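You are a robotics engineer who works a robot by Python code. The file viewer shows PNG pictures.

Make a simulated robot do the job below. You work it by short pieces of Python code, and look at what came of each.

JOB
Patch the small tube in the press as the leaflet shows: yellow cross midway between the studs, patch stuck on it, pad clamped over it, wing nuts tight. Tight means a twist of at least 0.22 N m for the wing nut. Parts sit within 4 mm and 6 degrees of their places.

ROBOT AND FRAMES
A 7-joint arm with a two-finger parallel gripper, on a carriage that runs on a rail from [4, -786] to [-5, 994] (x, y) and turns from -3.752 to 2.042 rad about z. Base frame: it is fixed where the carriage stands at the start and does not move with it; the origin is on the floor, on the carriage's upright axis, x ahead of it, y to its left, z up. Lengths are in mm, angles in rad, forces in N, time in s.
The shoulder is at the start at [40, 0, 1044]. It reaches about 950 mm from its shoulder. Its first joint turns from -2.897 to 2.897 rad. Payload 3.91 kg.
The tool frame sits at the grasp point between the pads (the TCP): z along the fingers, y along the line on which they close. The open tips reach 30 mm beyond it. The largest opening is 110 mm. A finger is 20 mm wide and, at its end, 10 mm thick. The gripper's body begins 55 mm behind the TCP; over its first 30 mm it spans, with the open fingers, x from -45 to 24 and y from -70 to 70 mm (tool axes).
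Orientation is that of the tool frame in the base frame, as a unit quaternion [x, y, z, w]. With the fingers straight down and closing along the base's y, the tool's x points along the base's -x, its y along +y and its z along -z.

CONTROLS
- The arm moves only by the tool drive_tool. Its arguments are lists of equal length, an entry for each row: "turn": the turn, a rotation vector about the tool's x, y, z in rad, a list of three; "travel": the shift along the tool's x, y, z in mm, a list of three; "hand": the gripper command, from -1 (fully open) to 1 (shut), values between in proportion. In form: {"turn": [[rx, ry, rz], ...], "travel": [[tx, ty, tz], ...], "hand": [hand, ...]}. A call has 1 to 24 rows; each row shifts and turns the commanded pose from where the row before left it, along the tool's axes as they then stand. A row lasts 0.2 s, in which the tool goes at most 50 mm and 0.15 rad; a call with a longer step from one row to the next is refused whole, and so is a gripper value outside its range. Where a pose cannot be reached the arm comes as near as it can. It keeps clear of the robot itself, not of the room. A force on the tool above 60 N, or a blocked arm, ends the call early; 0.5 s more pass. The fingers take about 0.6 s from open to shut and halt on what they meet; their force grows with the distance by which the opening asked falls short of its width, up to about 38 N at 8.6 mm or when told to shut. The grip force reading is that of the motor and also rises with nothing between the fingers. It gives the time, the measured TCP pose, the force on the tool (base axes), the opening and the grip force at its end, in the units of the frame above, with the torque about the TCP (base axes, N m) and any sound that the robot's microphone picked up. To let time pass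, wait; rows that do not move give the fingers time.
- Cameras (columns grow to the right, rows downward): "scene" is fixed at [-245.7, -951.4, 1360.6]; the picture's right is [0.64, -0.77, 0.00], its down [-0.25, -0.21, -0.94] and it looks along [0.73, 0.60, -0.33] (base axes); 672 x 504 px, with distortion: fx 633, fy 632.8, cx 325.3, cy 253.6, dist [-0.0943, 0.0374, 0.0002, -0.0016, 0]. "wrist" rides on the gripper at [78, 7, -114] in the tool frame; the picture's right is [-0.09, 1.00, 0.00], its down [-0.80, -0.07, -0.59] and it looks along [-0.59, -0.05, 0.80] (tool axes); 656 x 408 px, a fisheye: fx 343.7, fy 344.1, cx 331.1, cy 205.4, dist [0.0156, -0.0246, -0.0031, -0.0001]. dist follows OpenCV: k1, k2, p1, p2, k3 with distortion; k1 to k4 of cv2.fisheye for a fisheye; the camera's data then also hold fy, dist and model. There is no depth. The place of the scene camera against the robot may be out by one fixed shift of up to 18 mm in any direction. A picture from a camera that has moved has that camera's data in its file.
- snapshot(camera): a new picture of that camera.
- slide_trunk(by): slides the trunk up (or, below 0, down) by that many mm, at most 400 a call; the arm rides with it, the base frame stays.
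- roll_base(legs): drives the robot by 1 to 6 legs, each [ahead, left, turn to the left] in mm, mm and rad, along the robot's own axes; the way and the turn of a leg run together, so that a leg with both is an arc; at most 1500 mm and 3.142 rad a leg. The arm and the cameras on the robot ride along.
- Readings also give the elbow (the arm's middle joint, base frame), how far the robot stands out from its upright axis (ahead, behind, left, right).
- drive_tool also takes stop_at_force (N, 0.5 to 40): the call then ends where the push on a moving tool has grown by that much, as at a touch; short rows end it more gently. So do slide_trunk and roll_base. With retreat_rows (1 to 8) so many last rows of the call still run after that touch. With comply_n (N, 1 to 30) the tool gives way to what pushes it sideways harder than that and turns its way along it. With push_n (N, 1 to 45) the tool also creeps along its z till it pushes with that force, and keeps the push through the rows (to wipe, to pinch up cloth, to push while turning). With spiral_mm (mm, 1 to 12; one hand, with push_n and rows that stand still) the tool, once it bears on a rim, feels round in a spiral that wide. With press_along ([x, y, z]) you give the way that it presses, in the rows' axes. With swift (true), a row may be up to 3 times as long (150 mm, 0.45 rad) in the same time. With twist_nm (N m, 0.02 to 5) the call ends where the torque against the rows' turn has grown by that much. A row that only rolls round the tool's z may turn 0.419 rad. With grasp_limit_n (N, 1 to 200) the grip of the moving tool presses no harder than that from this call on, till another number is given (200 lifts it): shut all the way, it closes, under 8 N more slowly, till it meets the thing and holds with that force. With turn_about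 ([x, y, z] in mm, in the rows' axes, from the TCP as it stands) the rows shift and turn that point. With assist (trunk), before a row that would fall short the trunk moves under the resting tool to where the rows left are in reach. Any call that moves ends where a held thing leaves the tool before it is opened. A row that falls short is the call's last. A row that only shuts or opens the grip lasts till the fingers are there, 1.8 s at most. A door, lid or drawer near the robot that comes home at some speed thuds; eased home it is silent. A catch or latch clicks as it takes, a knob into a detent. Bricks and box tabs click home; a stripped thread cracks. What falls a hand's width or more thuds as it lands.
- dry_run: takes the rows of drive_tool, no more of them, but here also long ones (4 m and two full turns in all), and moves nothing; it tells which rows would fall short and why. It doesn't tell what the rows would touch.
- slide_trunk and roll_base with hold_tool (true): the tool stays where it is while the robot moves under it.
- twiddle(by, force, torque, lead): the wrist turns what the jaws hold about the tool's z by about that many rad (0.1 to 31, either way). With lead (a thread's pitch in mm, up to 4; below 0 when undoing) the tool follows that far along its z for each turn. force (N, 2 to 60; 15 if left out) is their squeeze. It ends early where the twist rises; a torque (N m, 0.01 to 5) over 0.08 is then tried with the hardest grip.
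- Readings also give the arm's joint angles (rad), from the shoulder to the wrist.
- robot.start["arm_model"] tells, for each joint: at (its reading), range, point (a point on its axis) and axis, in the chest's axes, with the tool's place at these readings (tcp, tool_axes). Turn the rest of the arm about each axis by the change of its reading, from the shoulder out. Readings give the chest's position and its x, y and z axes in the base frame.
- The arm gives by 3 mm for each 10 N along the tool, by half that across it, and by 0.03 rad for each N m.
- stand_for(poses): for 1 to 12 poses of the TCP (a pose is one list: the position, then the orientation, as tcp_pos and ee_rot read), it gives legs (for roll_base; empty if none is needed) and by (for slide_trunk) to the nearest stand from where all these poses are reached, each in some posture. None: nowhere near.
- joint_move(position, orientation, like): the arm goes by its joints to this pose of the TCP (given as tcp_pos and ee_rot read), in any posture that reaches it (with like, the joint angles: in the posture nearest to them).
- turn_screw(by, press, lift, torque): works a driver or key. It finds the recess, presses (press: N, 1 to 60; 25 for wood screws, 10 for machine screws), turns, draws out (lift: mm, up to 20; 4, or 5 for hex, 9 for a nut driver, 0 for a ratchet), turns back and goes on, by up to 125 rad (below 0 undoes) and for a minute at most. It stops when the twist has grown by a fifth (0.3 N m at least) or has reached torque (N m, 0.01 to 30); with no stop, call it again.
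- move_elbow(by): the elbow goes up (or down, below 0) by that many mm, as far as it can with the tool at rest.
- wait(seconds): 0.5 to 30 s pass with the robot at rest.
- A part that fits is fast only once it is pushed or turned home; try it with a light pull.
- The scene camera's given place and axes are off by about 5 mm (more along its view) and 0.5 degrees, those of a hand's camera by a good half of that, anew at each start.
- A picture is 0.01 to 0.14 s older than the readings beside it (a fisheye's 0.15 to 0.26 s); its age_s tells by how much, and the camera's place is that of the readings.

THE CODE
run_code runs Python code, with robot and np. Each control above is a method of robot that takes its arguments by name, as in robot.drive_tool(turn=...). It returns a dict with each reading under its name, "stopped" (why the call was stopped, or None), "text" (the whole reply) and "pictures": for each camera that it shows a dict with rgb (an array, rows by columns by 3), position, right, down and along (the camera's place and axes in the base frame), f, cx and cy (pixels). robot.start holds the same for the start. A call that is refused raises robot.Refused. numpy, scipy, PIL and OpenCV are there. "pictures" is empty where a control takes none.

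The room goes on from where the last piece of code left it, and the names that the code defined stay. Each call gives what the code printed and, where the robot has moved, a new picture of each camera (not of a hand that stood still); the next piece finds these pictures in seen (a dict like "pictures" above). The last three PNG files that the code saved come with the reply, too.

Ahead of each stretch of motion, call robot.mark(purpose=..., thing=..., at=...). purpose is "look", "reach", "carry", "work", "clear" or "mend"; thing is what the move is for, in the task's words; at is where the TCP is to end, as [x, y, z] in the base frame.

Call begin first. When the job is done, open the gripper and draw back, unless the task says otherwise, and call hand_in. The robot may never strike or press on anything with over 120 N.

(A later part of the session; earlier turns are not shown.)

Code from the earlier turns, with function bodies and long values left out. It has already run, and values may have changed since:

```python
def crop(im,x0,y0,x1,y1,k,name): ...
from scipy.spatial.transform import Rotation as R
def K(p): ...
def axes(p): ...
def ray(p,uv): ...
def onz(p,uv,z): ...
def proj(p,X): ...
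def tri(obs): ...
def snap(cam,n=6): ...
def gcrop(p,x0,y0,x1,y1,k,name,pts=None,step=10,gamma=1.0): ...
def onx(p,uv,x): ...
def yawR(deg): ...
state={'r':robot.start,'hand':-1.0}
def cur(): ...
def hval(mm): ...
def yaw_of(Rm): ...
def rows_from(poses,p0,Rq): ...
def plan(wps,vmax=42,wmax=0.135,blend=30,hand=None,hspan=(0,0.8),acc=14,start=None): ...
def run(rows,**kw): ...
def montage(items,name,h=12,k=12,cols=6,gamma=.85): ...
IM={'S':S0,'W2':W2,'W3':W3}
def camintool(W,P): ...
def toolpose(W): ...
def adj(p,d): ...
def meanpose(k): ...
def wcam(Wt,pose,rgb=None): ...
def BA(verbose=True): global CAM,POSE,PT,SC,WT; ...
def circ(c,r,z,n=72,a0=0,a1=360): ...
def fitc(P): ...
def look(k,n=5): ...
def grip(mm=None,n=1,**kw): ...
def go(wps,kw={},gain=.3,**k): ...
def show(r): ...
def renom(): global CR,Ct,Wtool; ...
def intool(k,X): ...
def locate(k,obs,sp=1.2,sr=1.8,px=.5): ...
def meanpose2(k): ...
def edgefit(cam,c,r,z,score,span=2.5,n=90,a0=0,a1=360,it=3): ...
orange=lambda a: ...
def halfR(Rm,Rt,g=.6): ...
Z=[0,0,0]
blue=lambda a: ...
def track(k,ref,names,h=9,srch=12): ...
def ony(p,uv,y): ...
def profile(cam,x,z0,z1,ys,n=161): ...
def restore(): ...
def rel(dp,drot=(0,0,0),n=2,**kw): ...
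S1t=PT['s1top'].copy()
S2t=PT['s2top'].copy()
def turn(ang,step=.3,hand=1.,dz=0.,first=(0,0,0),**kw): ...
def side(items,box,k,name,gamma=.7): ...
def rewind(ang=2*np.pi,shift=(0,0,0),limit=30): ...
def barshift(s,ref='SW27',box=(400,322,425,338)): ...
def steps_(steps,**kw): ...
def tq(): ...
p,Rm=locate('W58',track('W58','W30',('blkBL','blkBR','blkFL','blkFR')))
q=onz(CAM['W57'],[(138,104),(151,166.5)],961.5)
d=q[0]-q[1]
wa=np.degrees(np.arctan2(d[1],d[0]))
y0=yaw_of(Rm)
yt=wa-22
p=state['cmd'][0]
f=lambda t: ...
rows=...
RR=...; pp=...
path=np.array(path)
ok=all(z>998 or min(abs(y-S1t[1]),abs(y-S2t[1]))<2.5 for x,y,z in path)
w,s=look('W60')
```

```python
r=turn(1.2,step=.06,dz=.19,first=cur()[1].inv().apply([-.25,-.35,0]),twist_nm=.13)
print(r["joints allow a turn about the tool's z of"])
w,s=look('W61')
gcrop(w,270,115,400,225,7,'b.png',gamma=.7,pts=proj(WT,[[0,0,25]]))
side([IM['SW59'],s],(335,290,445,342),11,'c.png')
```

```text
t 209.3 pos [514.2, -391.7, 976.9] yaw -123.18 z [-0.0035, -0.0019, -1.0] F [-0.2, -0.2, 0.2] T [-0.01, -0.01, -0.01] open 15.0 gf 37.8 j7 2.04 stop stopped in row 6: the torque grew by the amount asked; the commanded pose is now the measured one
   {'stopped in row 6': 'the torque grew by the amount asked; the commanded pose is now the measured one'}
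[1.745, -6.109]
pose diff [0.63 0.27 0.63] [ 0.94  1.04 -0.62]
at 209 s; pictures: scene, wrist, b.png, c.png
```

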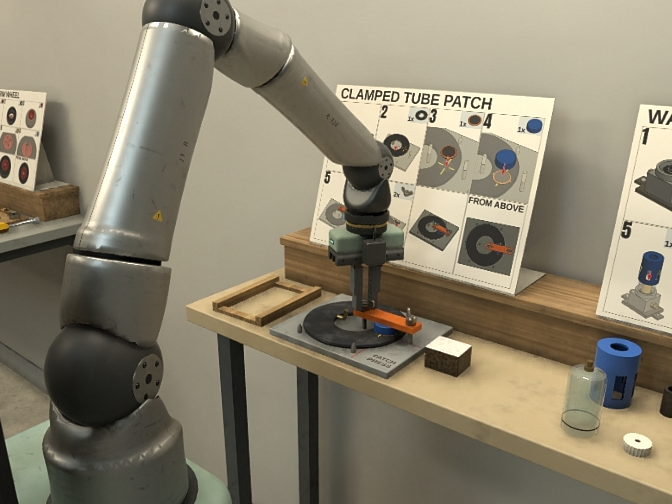

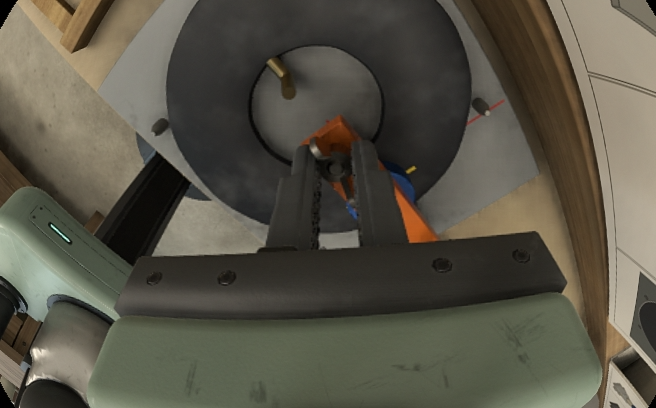

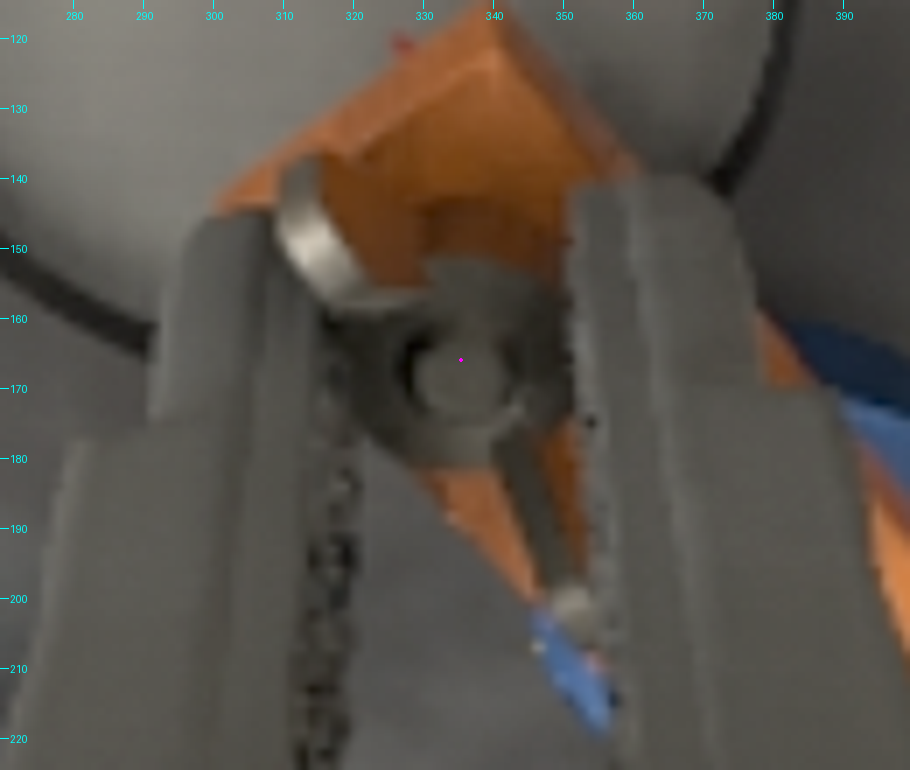

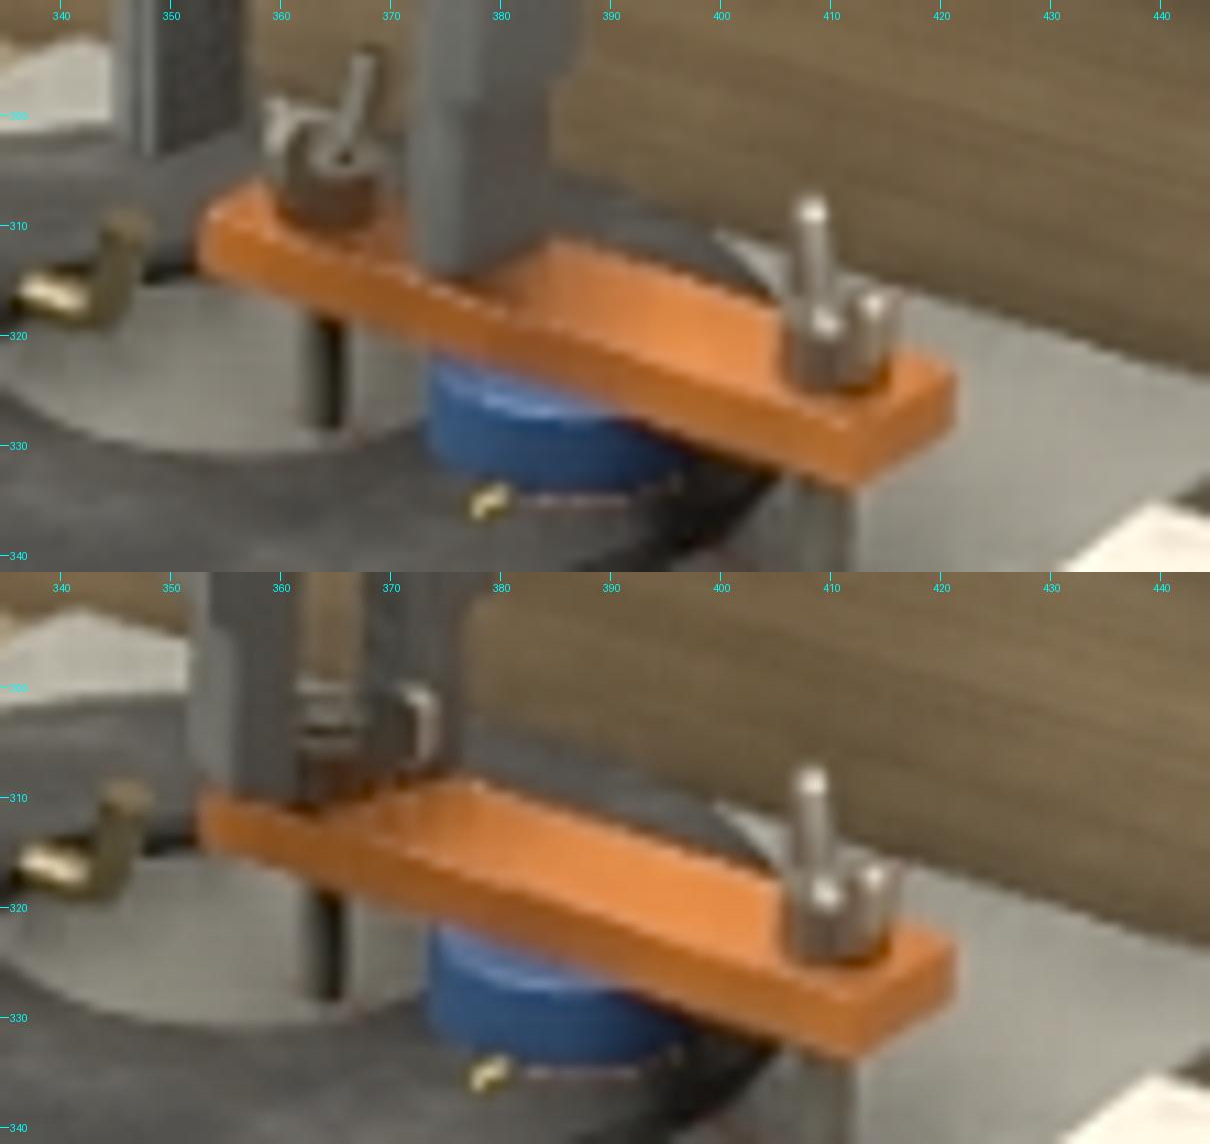

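```python
r=turn(.86,step=.036,dz=.13,twist_nm=.32)
print(r['text'])
w,s=look('W62')
gcrop(w,270,115,400,225,7,'b.png',gamma=.7,pts=proj(WT,[[0,0,25]]))
side([IM['SW59'],s],(335,290,445,342),11,'c.png')
```

```text
t 210.7 pos [514.1, -391.8, 976.9] yaw -127.95 z [-0.0036, -0.0018, -1.0] F [1.0, 0.1, -0.6] T [-0.01, 0.08, -0.01] open 15.2 gf 38.3 j7 2.117 stop stopped in row 3: the torque grew by the amount asked; the commanded pose is now the measured one
   {'stopped in row 3': 'the torque grew by the amount asked; the commanded pose is now the measured one'}
t: 210.7
tcp_pos: [514.1, -391.8, 976.9]
ee_rot: [0.899, 0.439, -0.002, 0.0]
wrist_force: [1.0, 0.1, -0.6]
wrist_torque: [-0.01, 0.08, -0.01]
opening: 15.2
gripper_force: 38.3
joint angles: [-0.342, 0.394, -0.372, 1.894, 0.18, 0.888, 2.117]
elbow: [215.9, -363.3, 1382.3]
joints allow a turn about the tool's z of: [1.571, -6.109]
trunk travel left (down, up): [-490.0, 100.0]
robot x, y, heading: [-2.6, -407.8, 0.005]
stands out: [592.0, 209.0, 1614.0, 588.0]
chest position: [1.0, -409.0, 1045.0]
chest axes: [[1.0, 0.0, 0.0], [0.0, 1.0, 0.0], [0.0, 0.0, 1.0]]
stopped in row 3: the torque grew by the amount asked; the commanded pose is now the measured one
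pose diff [0.81 0.88 1.48] [-0.12 -1.39  0.36]
at 211 s; pictures: scene, wrist, b.png, c.png
```

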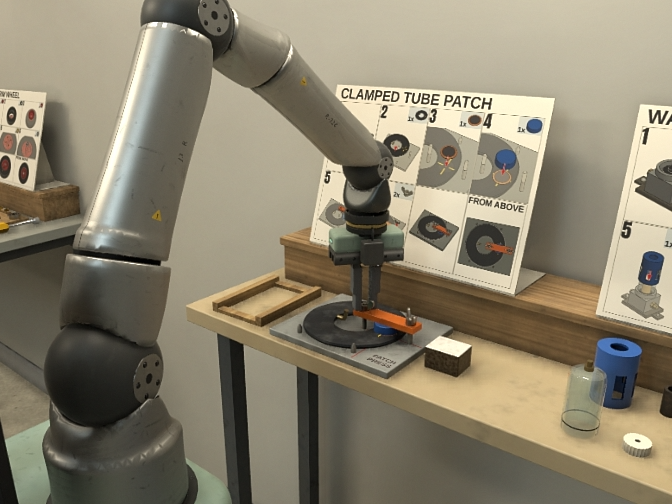

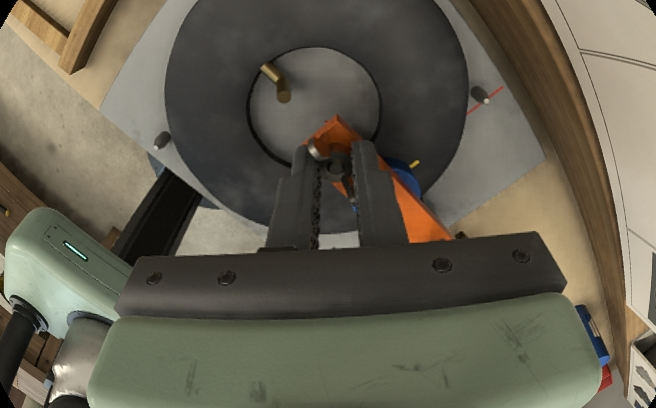

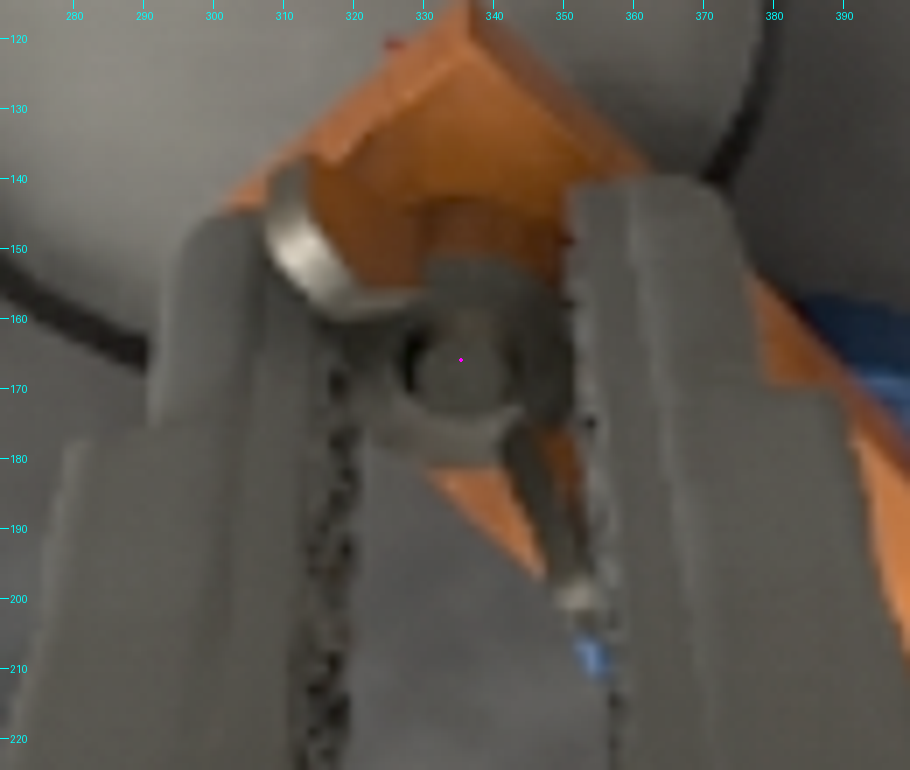

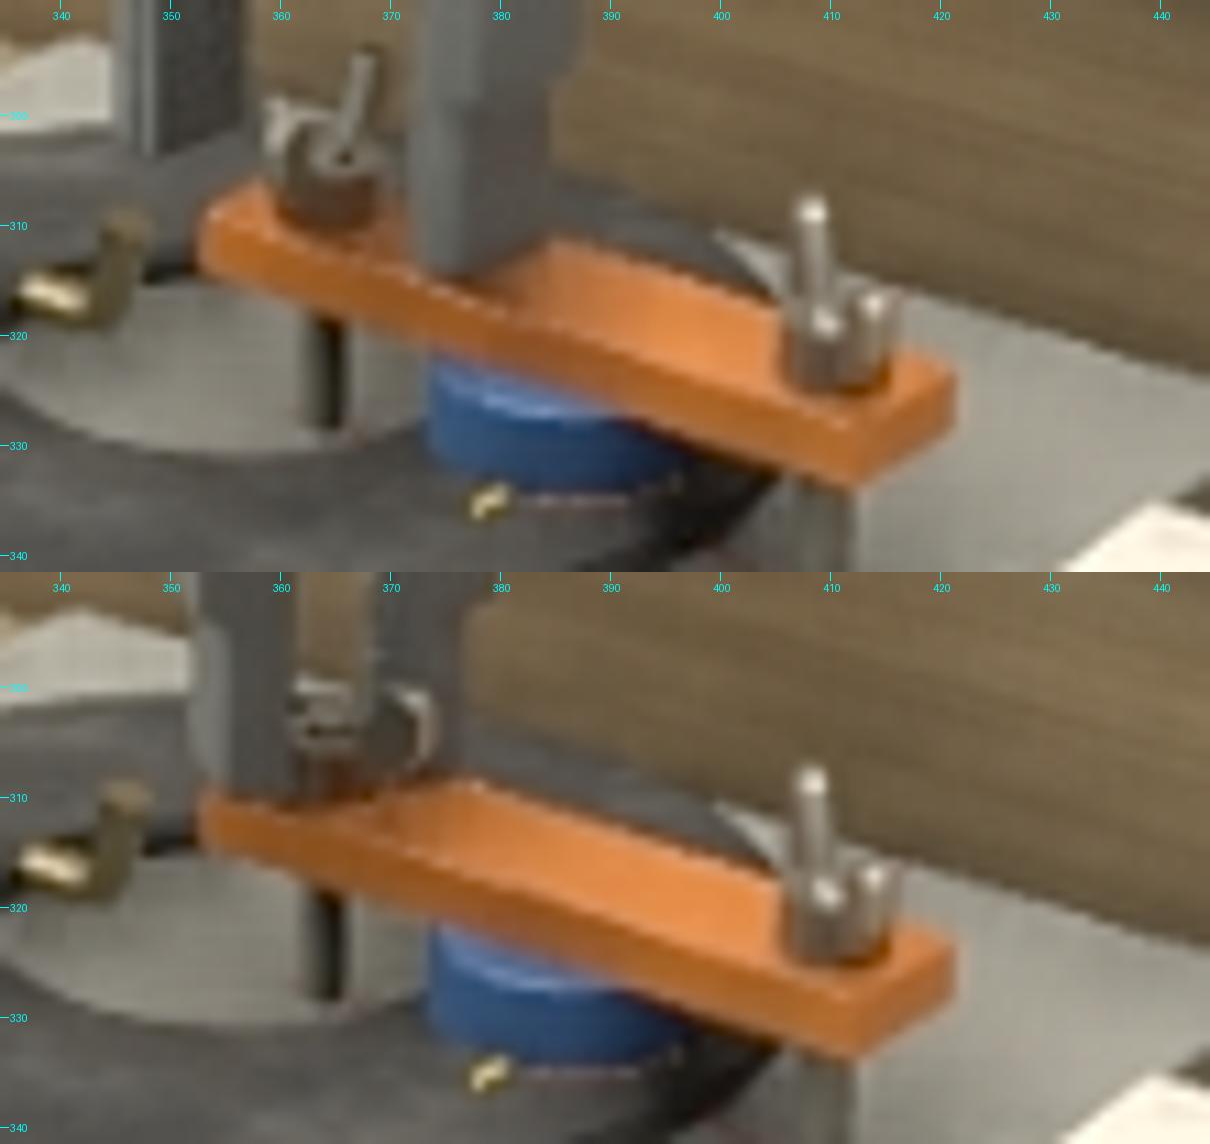

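```python
robot.mark(purpose='clear',thing='first wing nut',at=[450,-392,1100])
r=grip(52)
show(r)
p,Rm=cur(); state['cmd']=(p,Rm)
r=go([([p[0],p[1],1030],Rm),([450,-392,1100],Rm)],blend=20,hand=-1,hspan=(.4,.9))
show(r)
w,s=look('W63'); gcrop(s,280,260,500,385,7,'a.png')
```

```text
t 211.3 pos [514.1, -391.9, 977.0] yaw -127.95 z [-0.0036, -0.0018, -1.0] F [0.0, -0.7, 0.1] T [0.01, 0.01, 0.01] open 52.5 gf 0.0 j7 2.115 stop None
   {'mean force': [0.42, -0.24, -0.3]}
t 211.3 pos [514.1, -391.9, 977.0] yaw -127.95 z [-0.0036, -0.0018, -1.0] F [0.0, -0.7, 0.1] T [0.01, 0.01, 0.01] open 52.5 gf 0.0 j7 2.115 stop None
   {'mean force': [0.42, -0.24, -0.3]}
t 213.2 pos [454.1, -390.4, 1103.8] yaw -127.79 z [-0.0036, -0.0018, -1.0] F [-0.3, 0.2, 0.1] T [0.03, 0.02, 0.02] open 110.0 gf 0.1 j7 2.241 stop None
   err [4.1 1.6 3.8] [0.   0.   2.67]
t 213.2 pos [454.1, -390.4, 1103.8] yaw -127.79 z [-0.0036, -0.0018, -1.0] F [-0.3, 0.2, 0.1] T [0.03, 0.02, 0.02] open 110.0 gf 0.1 j7 2.241 stop None
pose diff [-1.42  0.95 -0.99] [ 1.31 -1.16 -2.49]
at 213 s; pictures: scene, wrist, a.png
```

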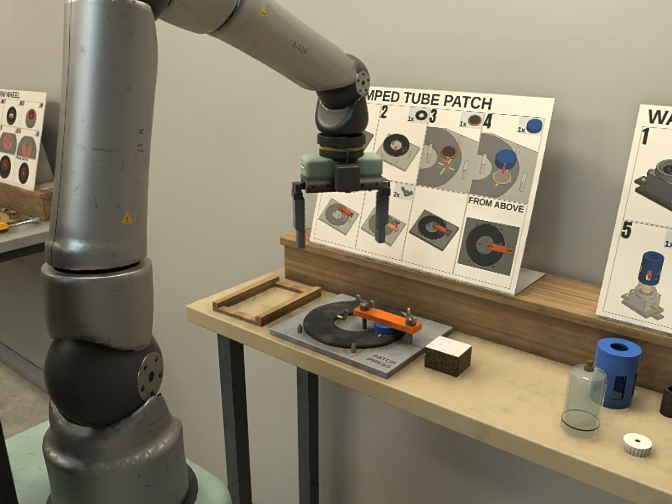

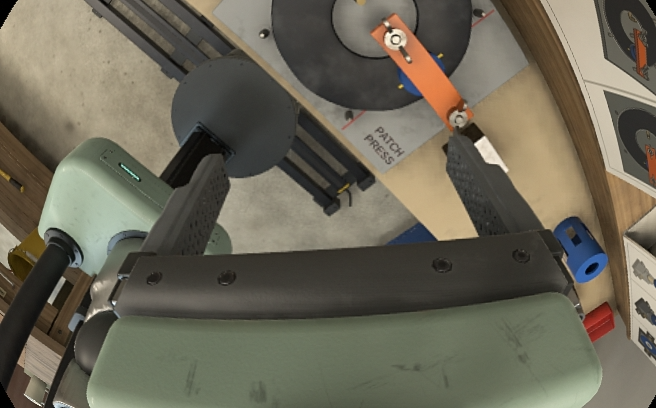

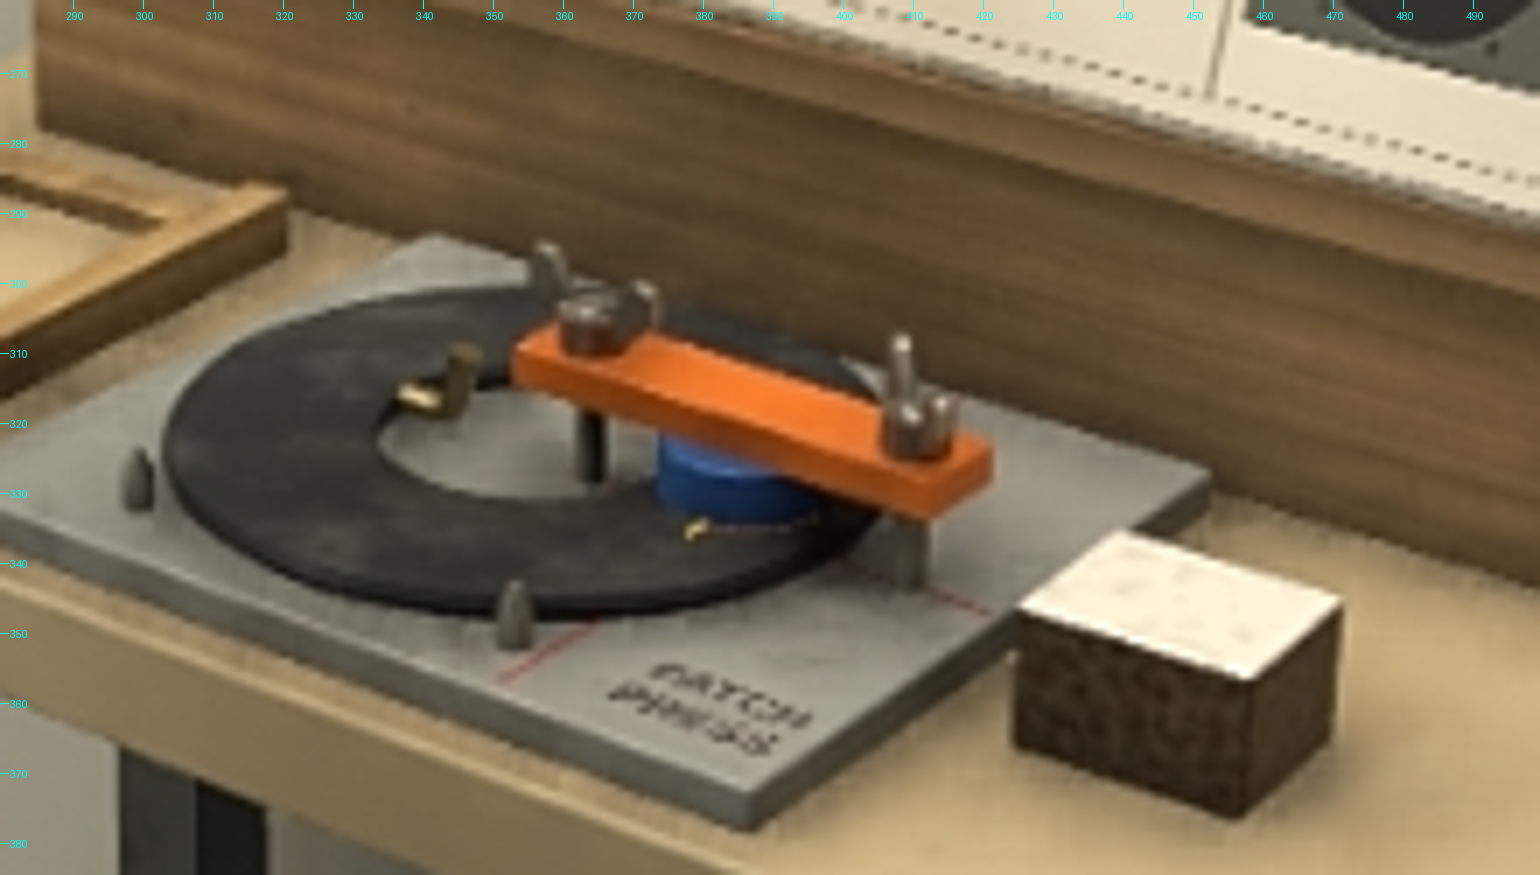

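```python
gcrop(w,330,0,520,150,7,'a.png')
gcrop(s,305,85,560,300,5,'b.png')
```

```text
at 213 s; pictures: a.png, b.png
```

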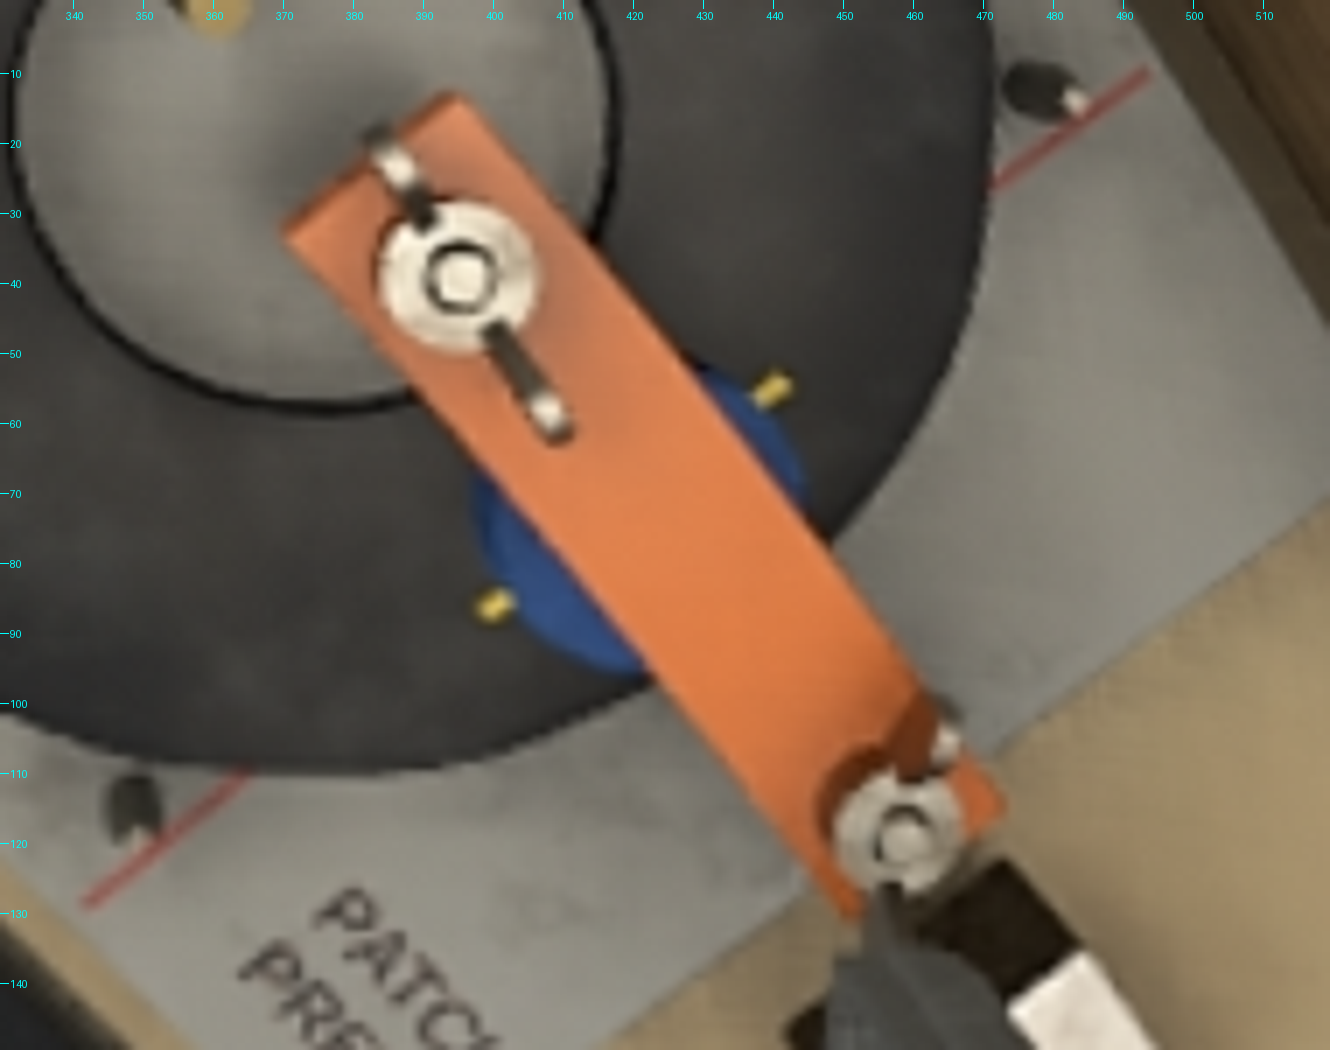

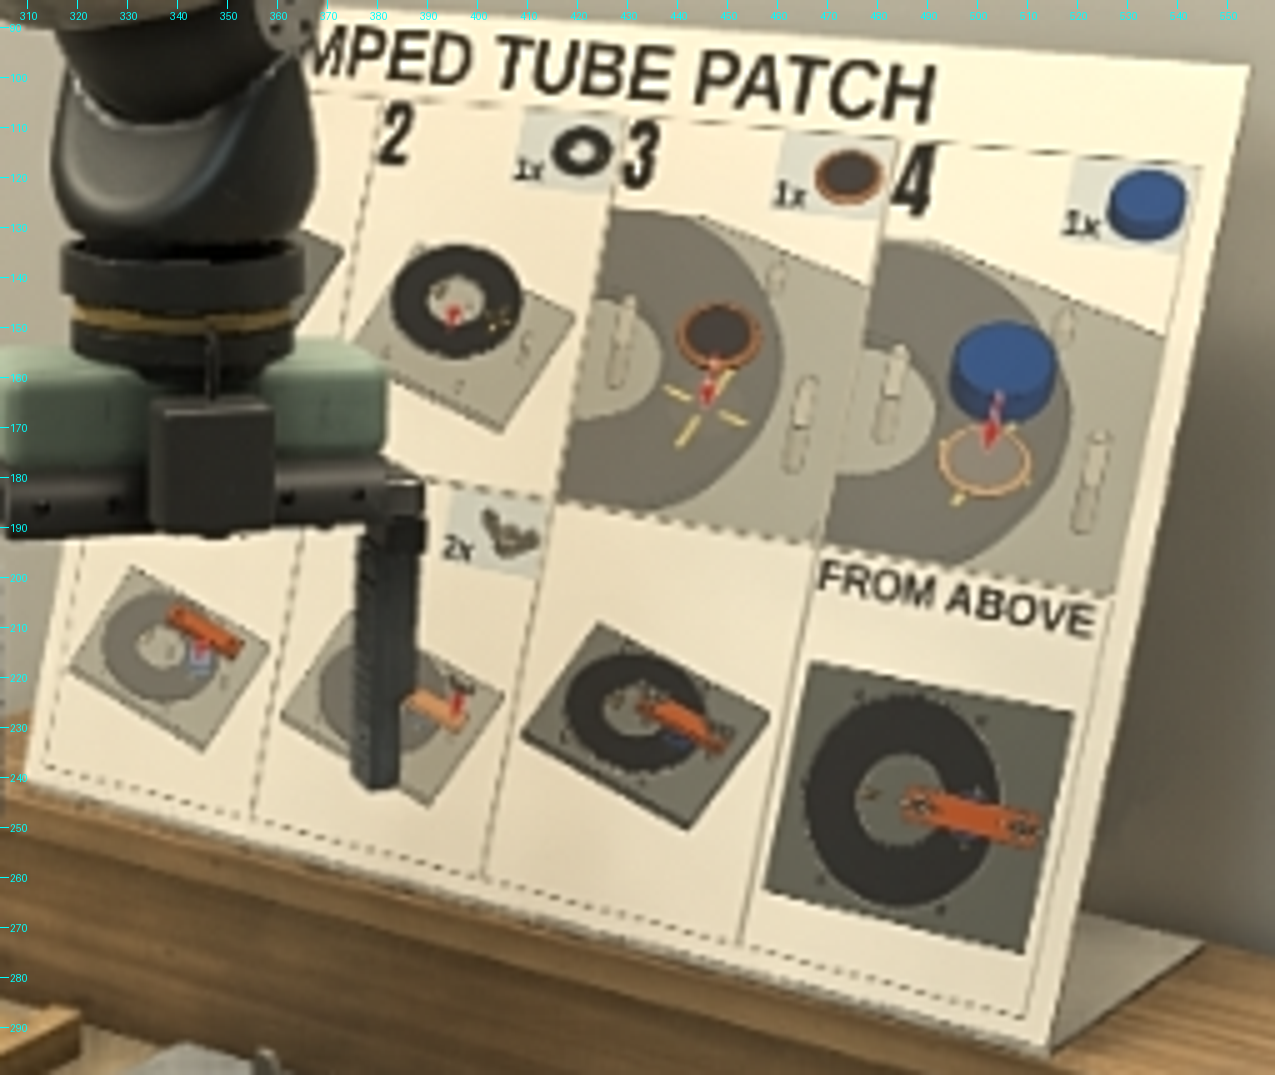

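Request:
hand_in()

```text
Handed in.
```

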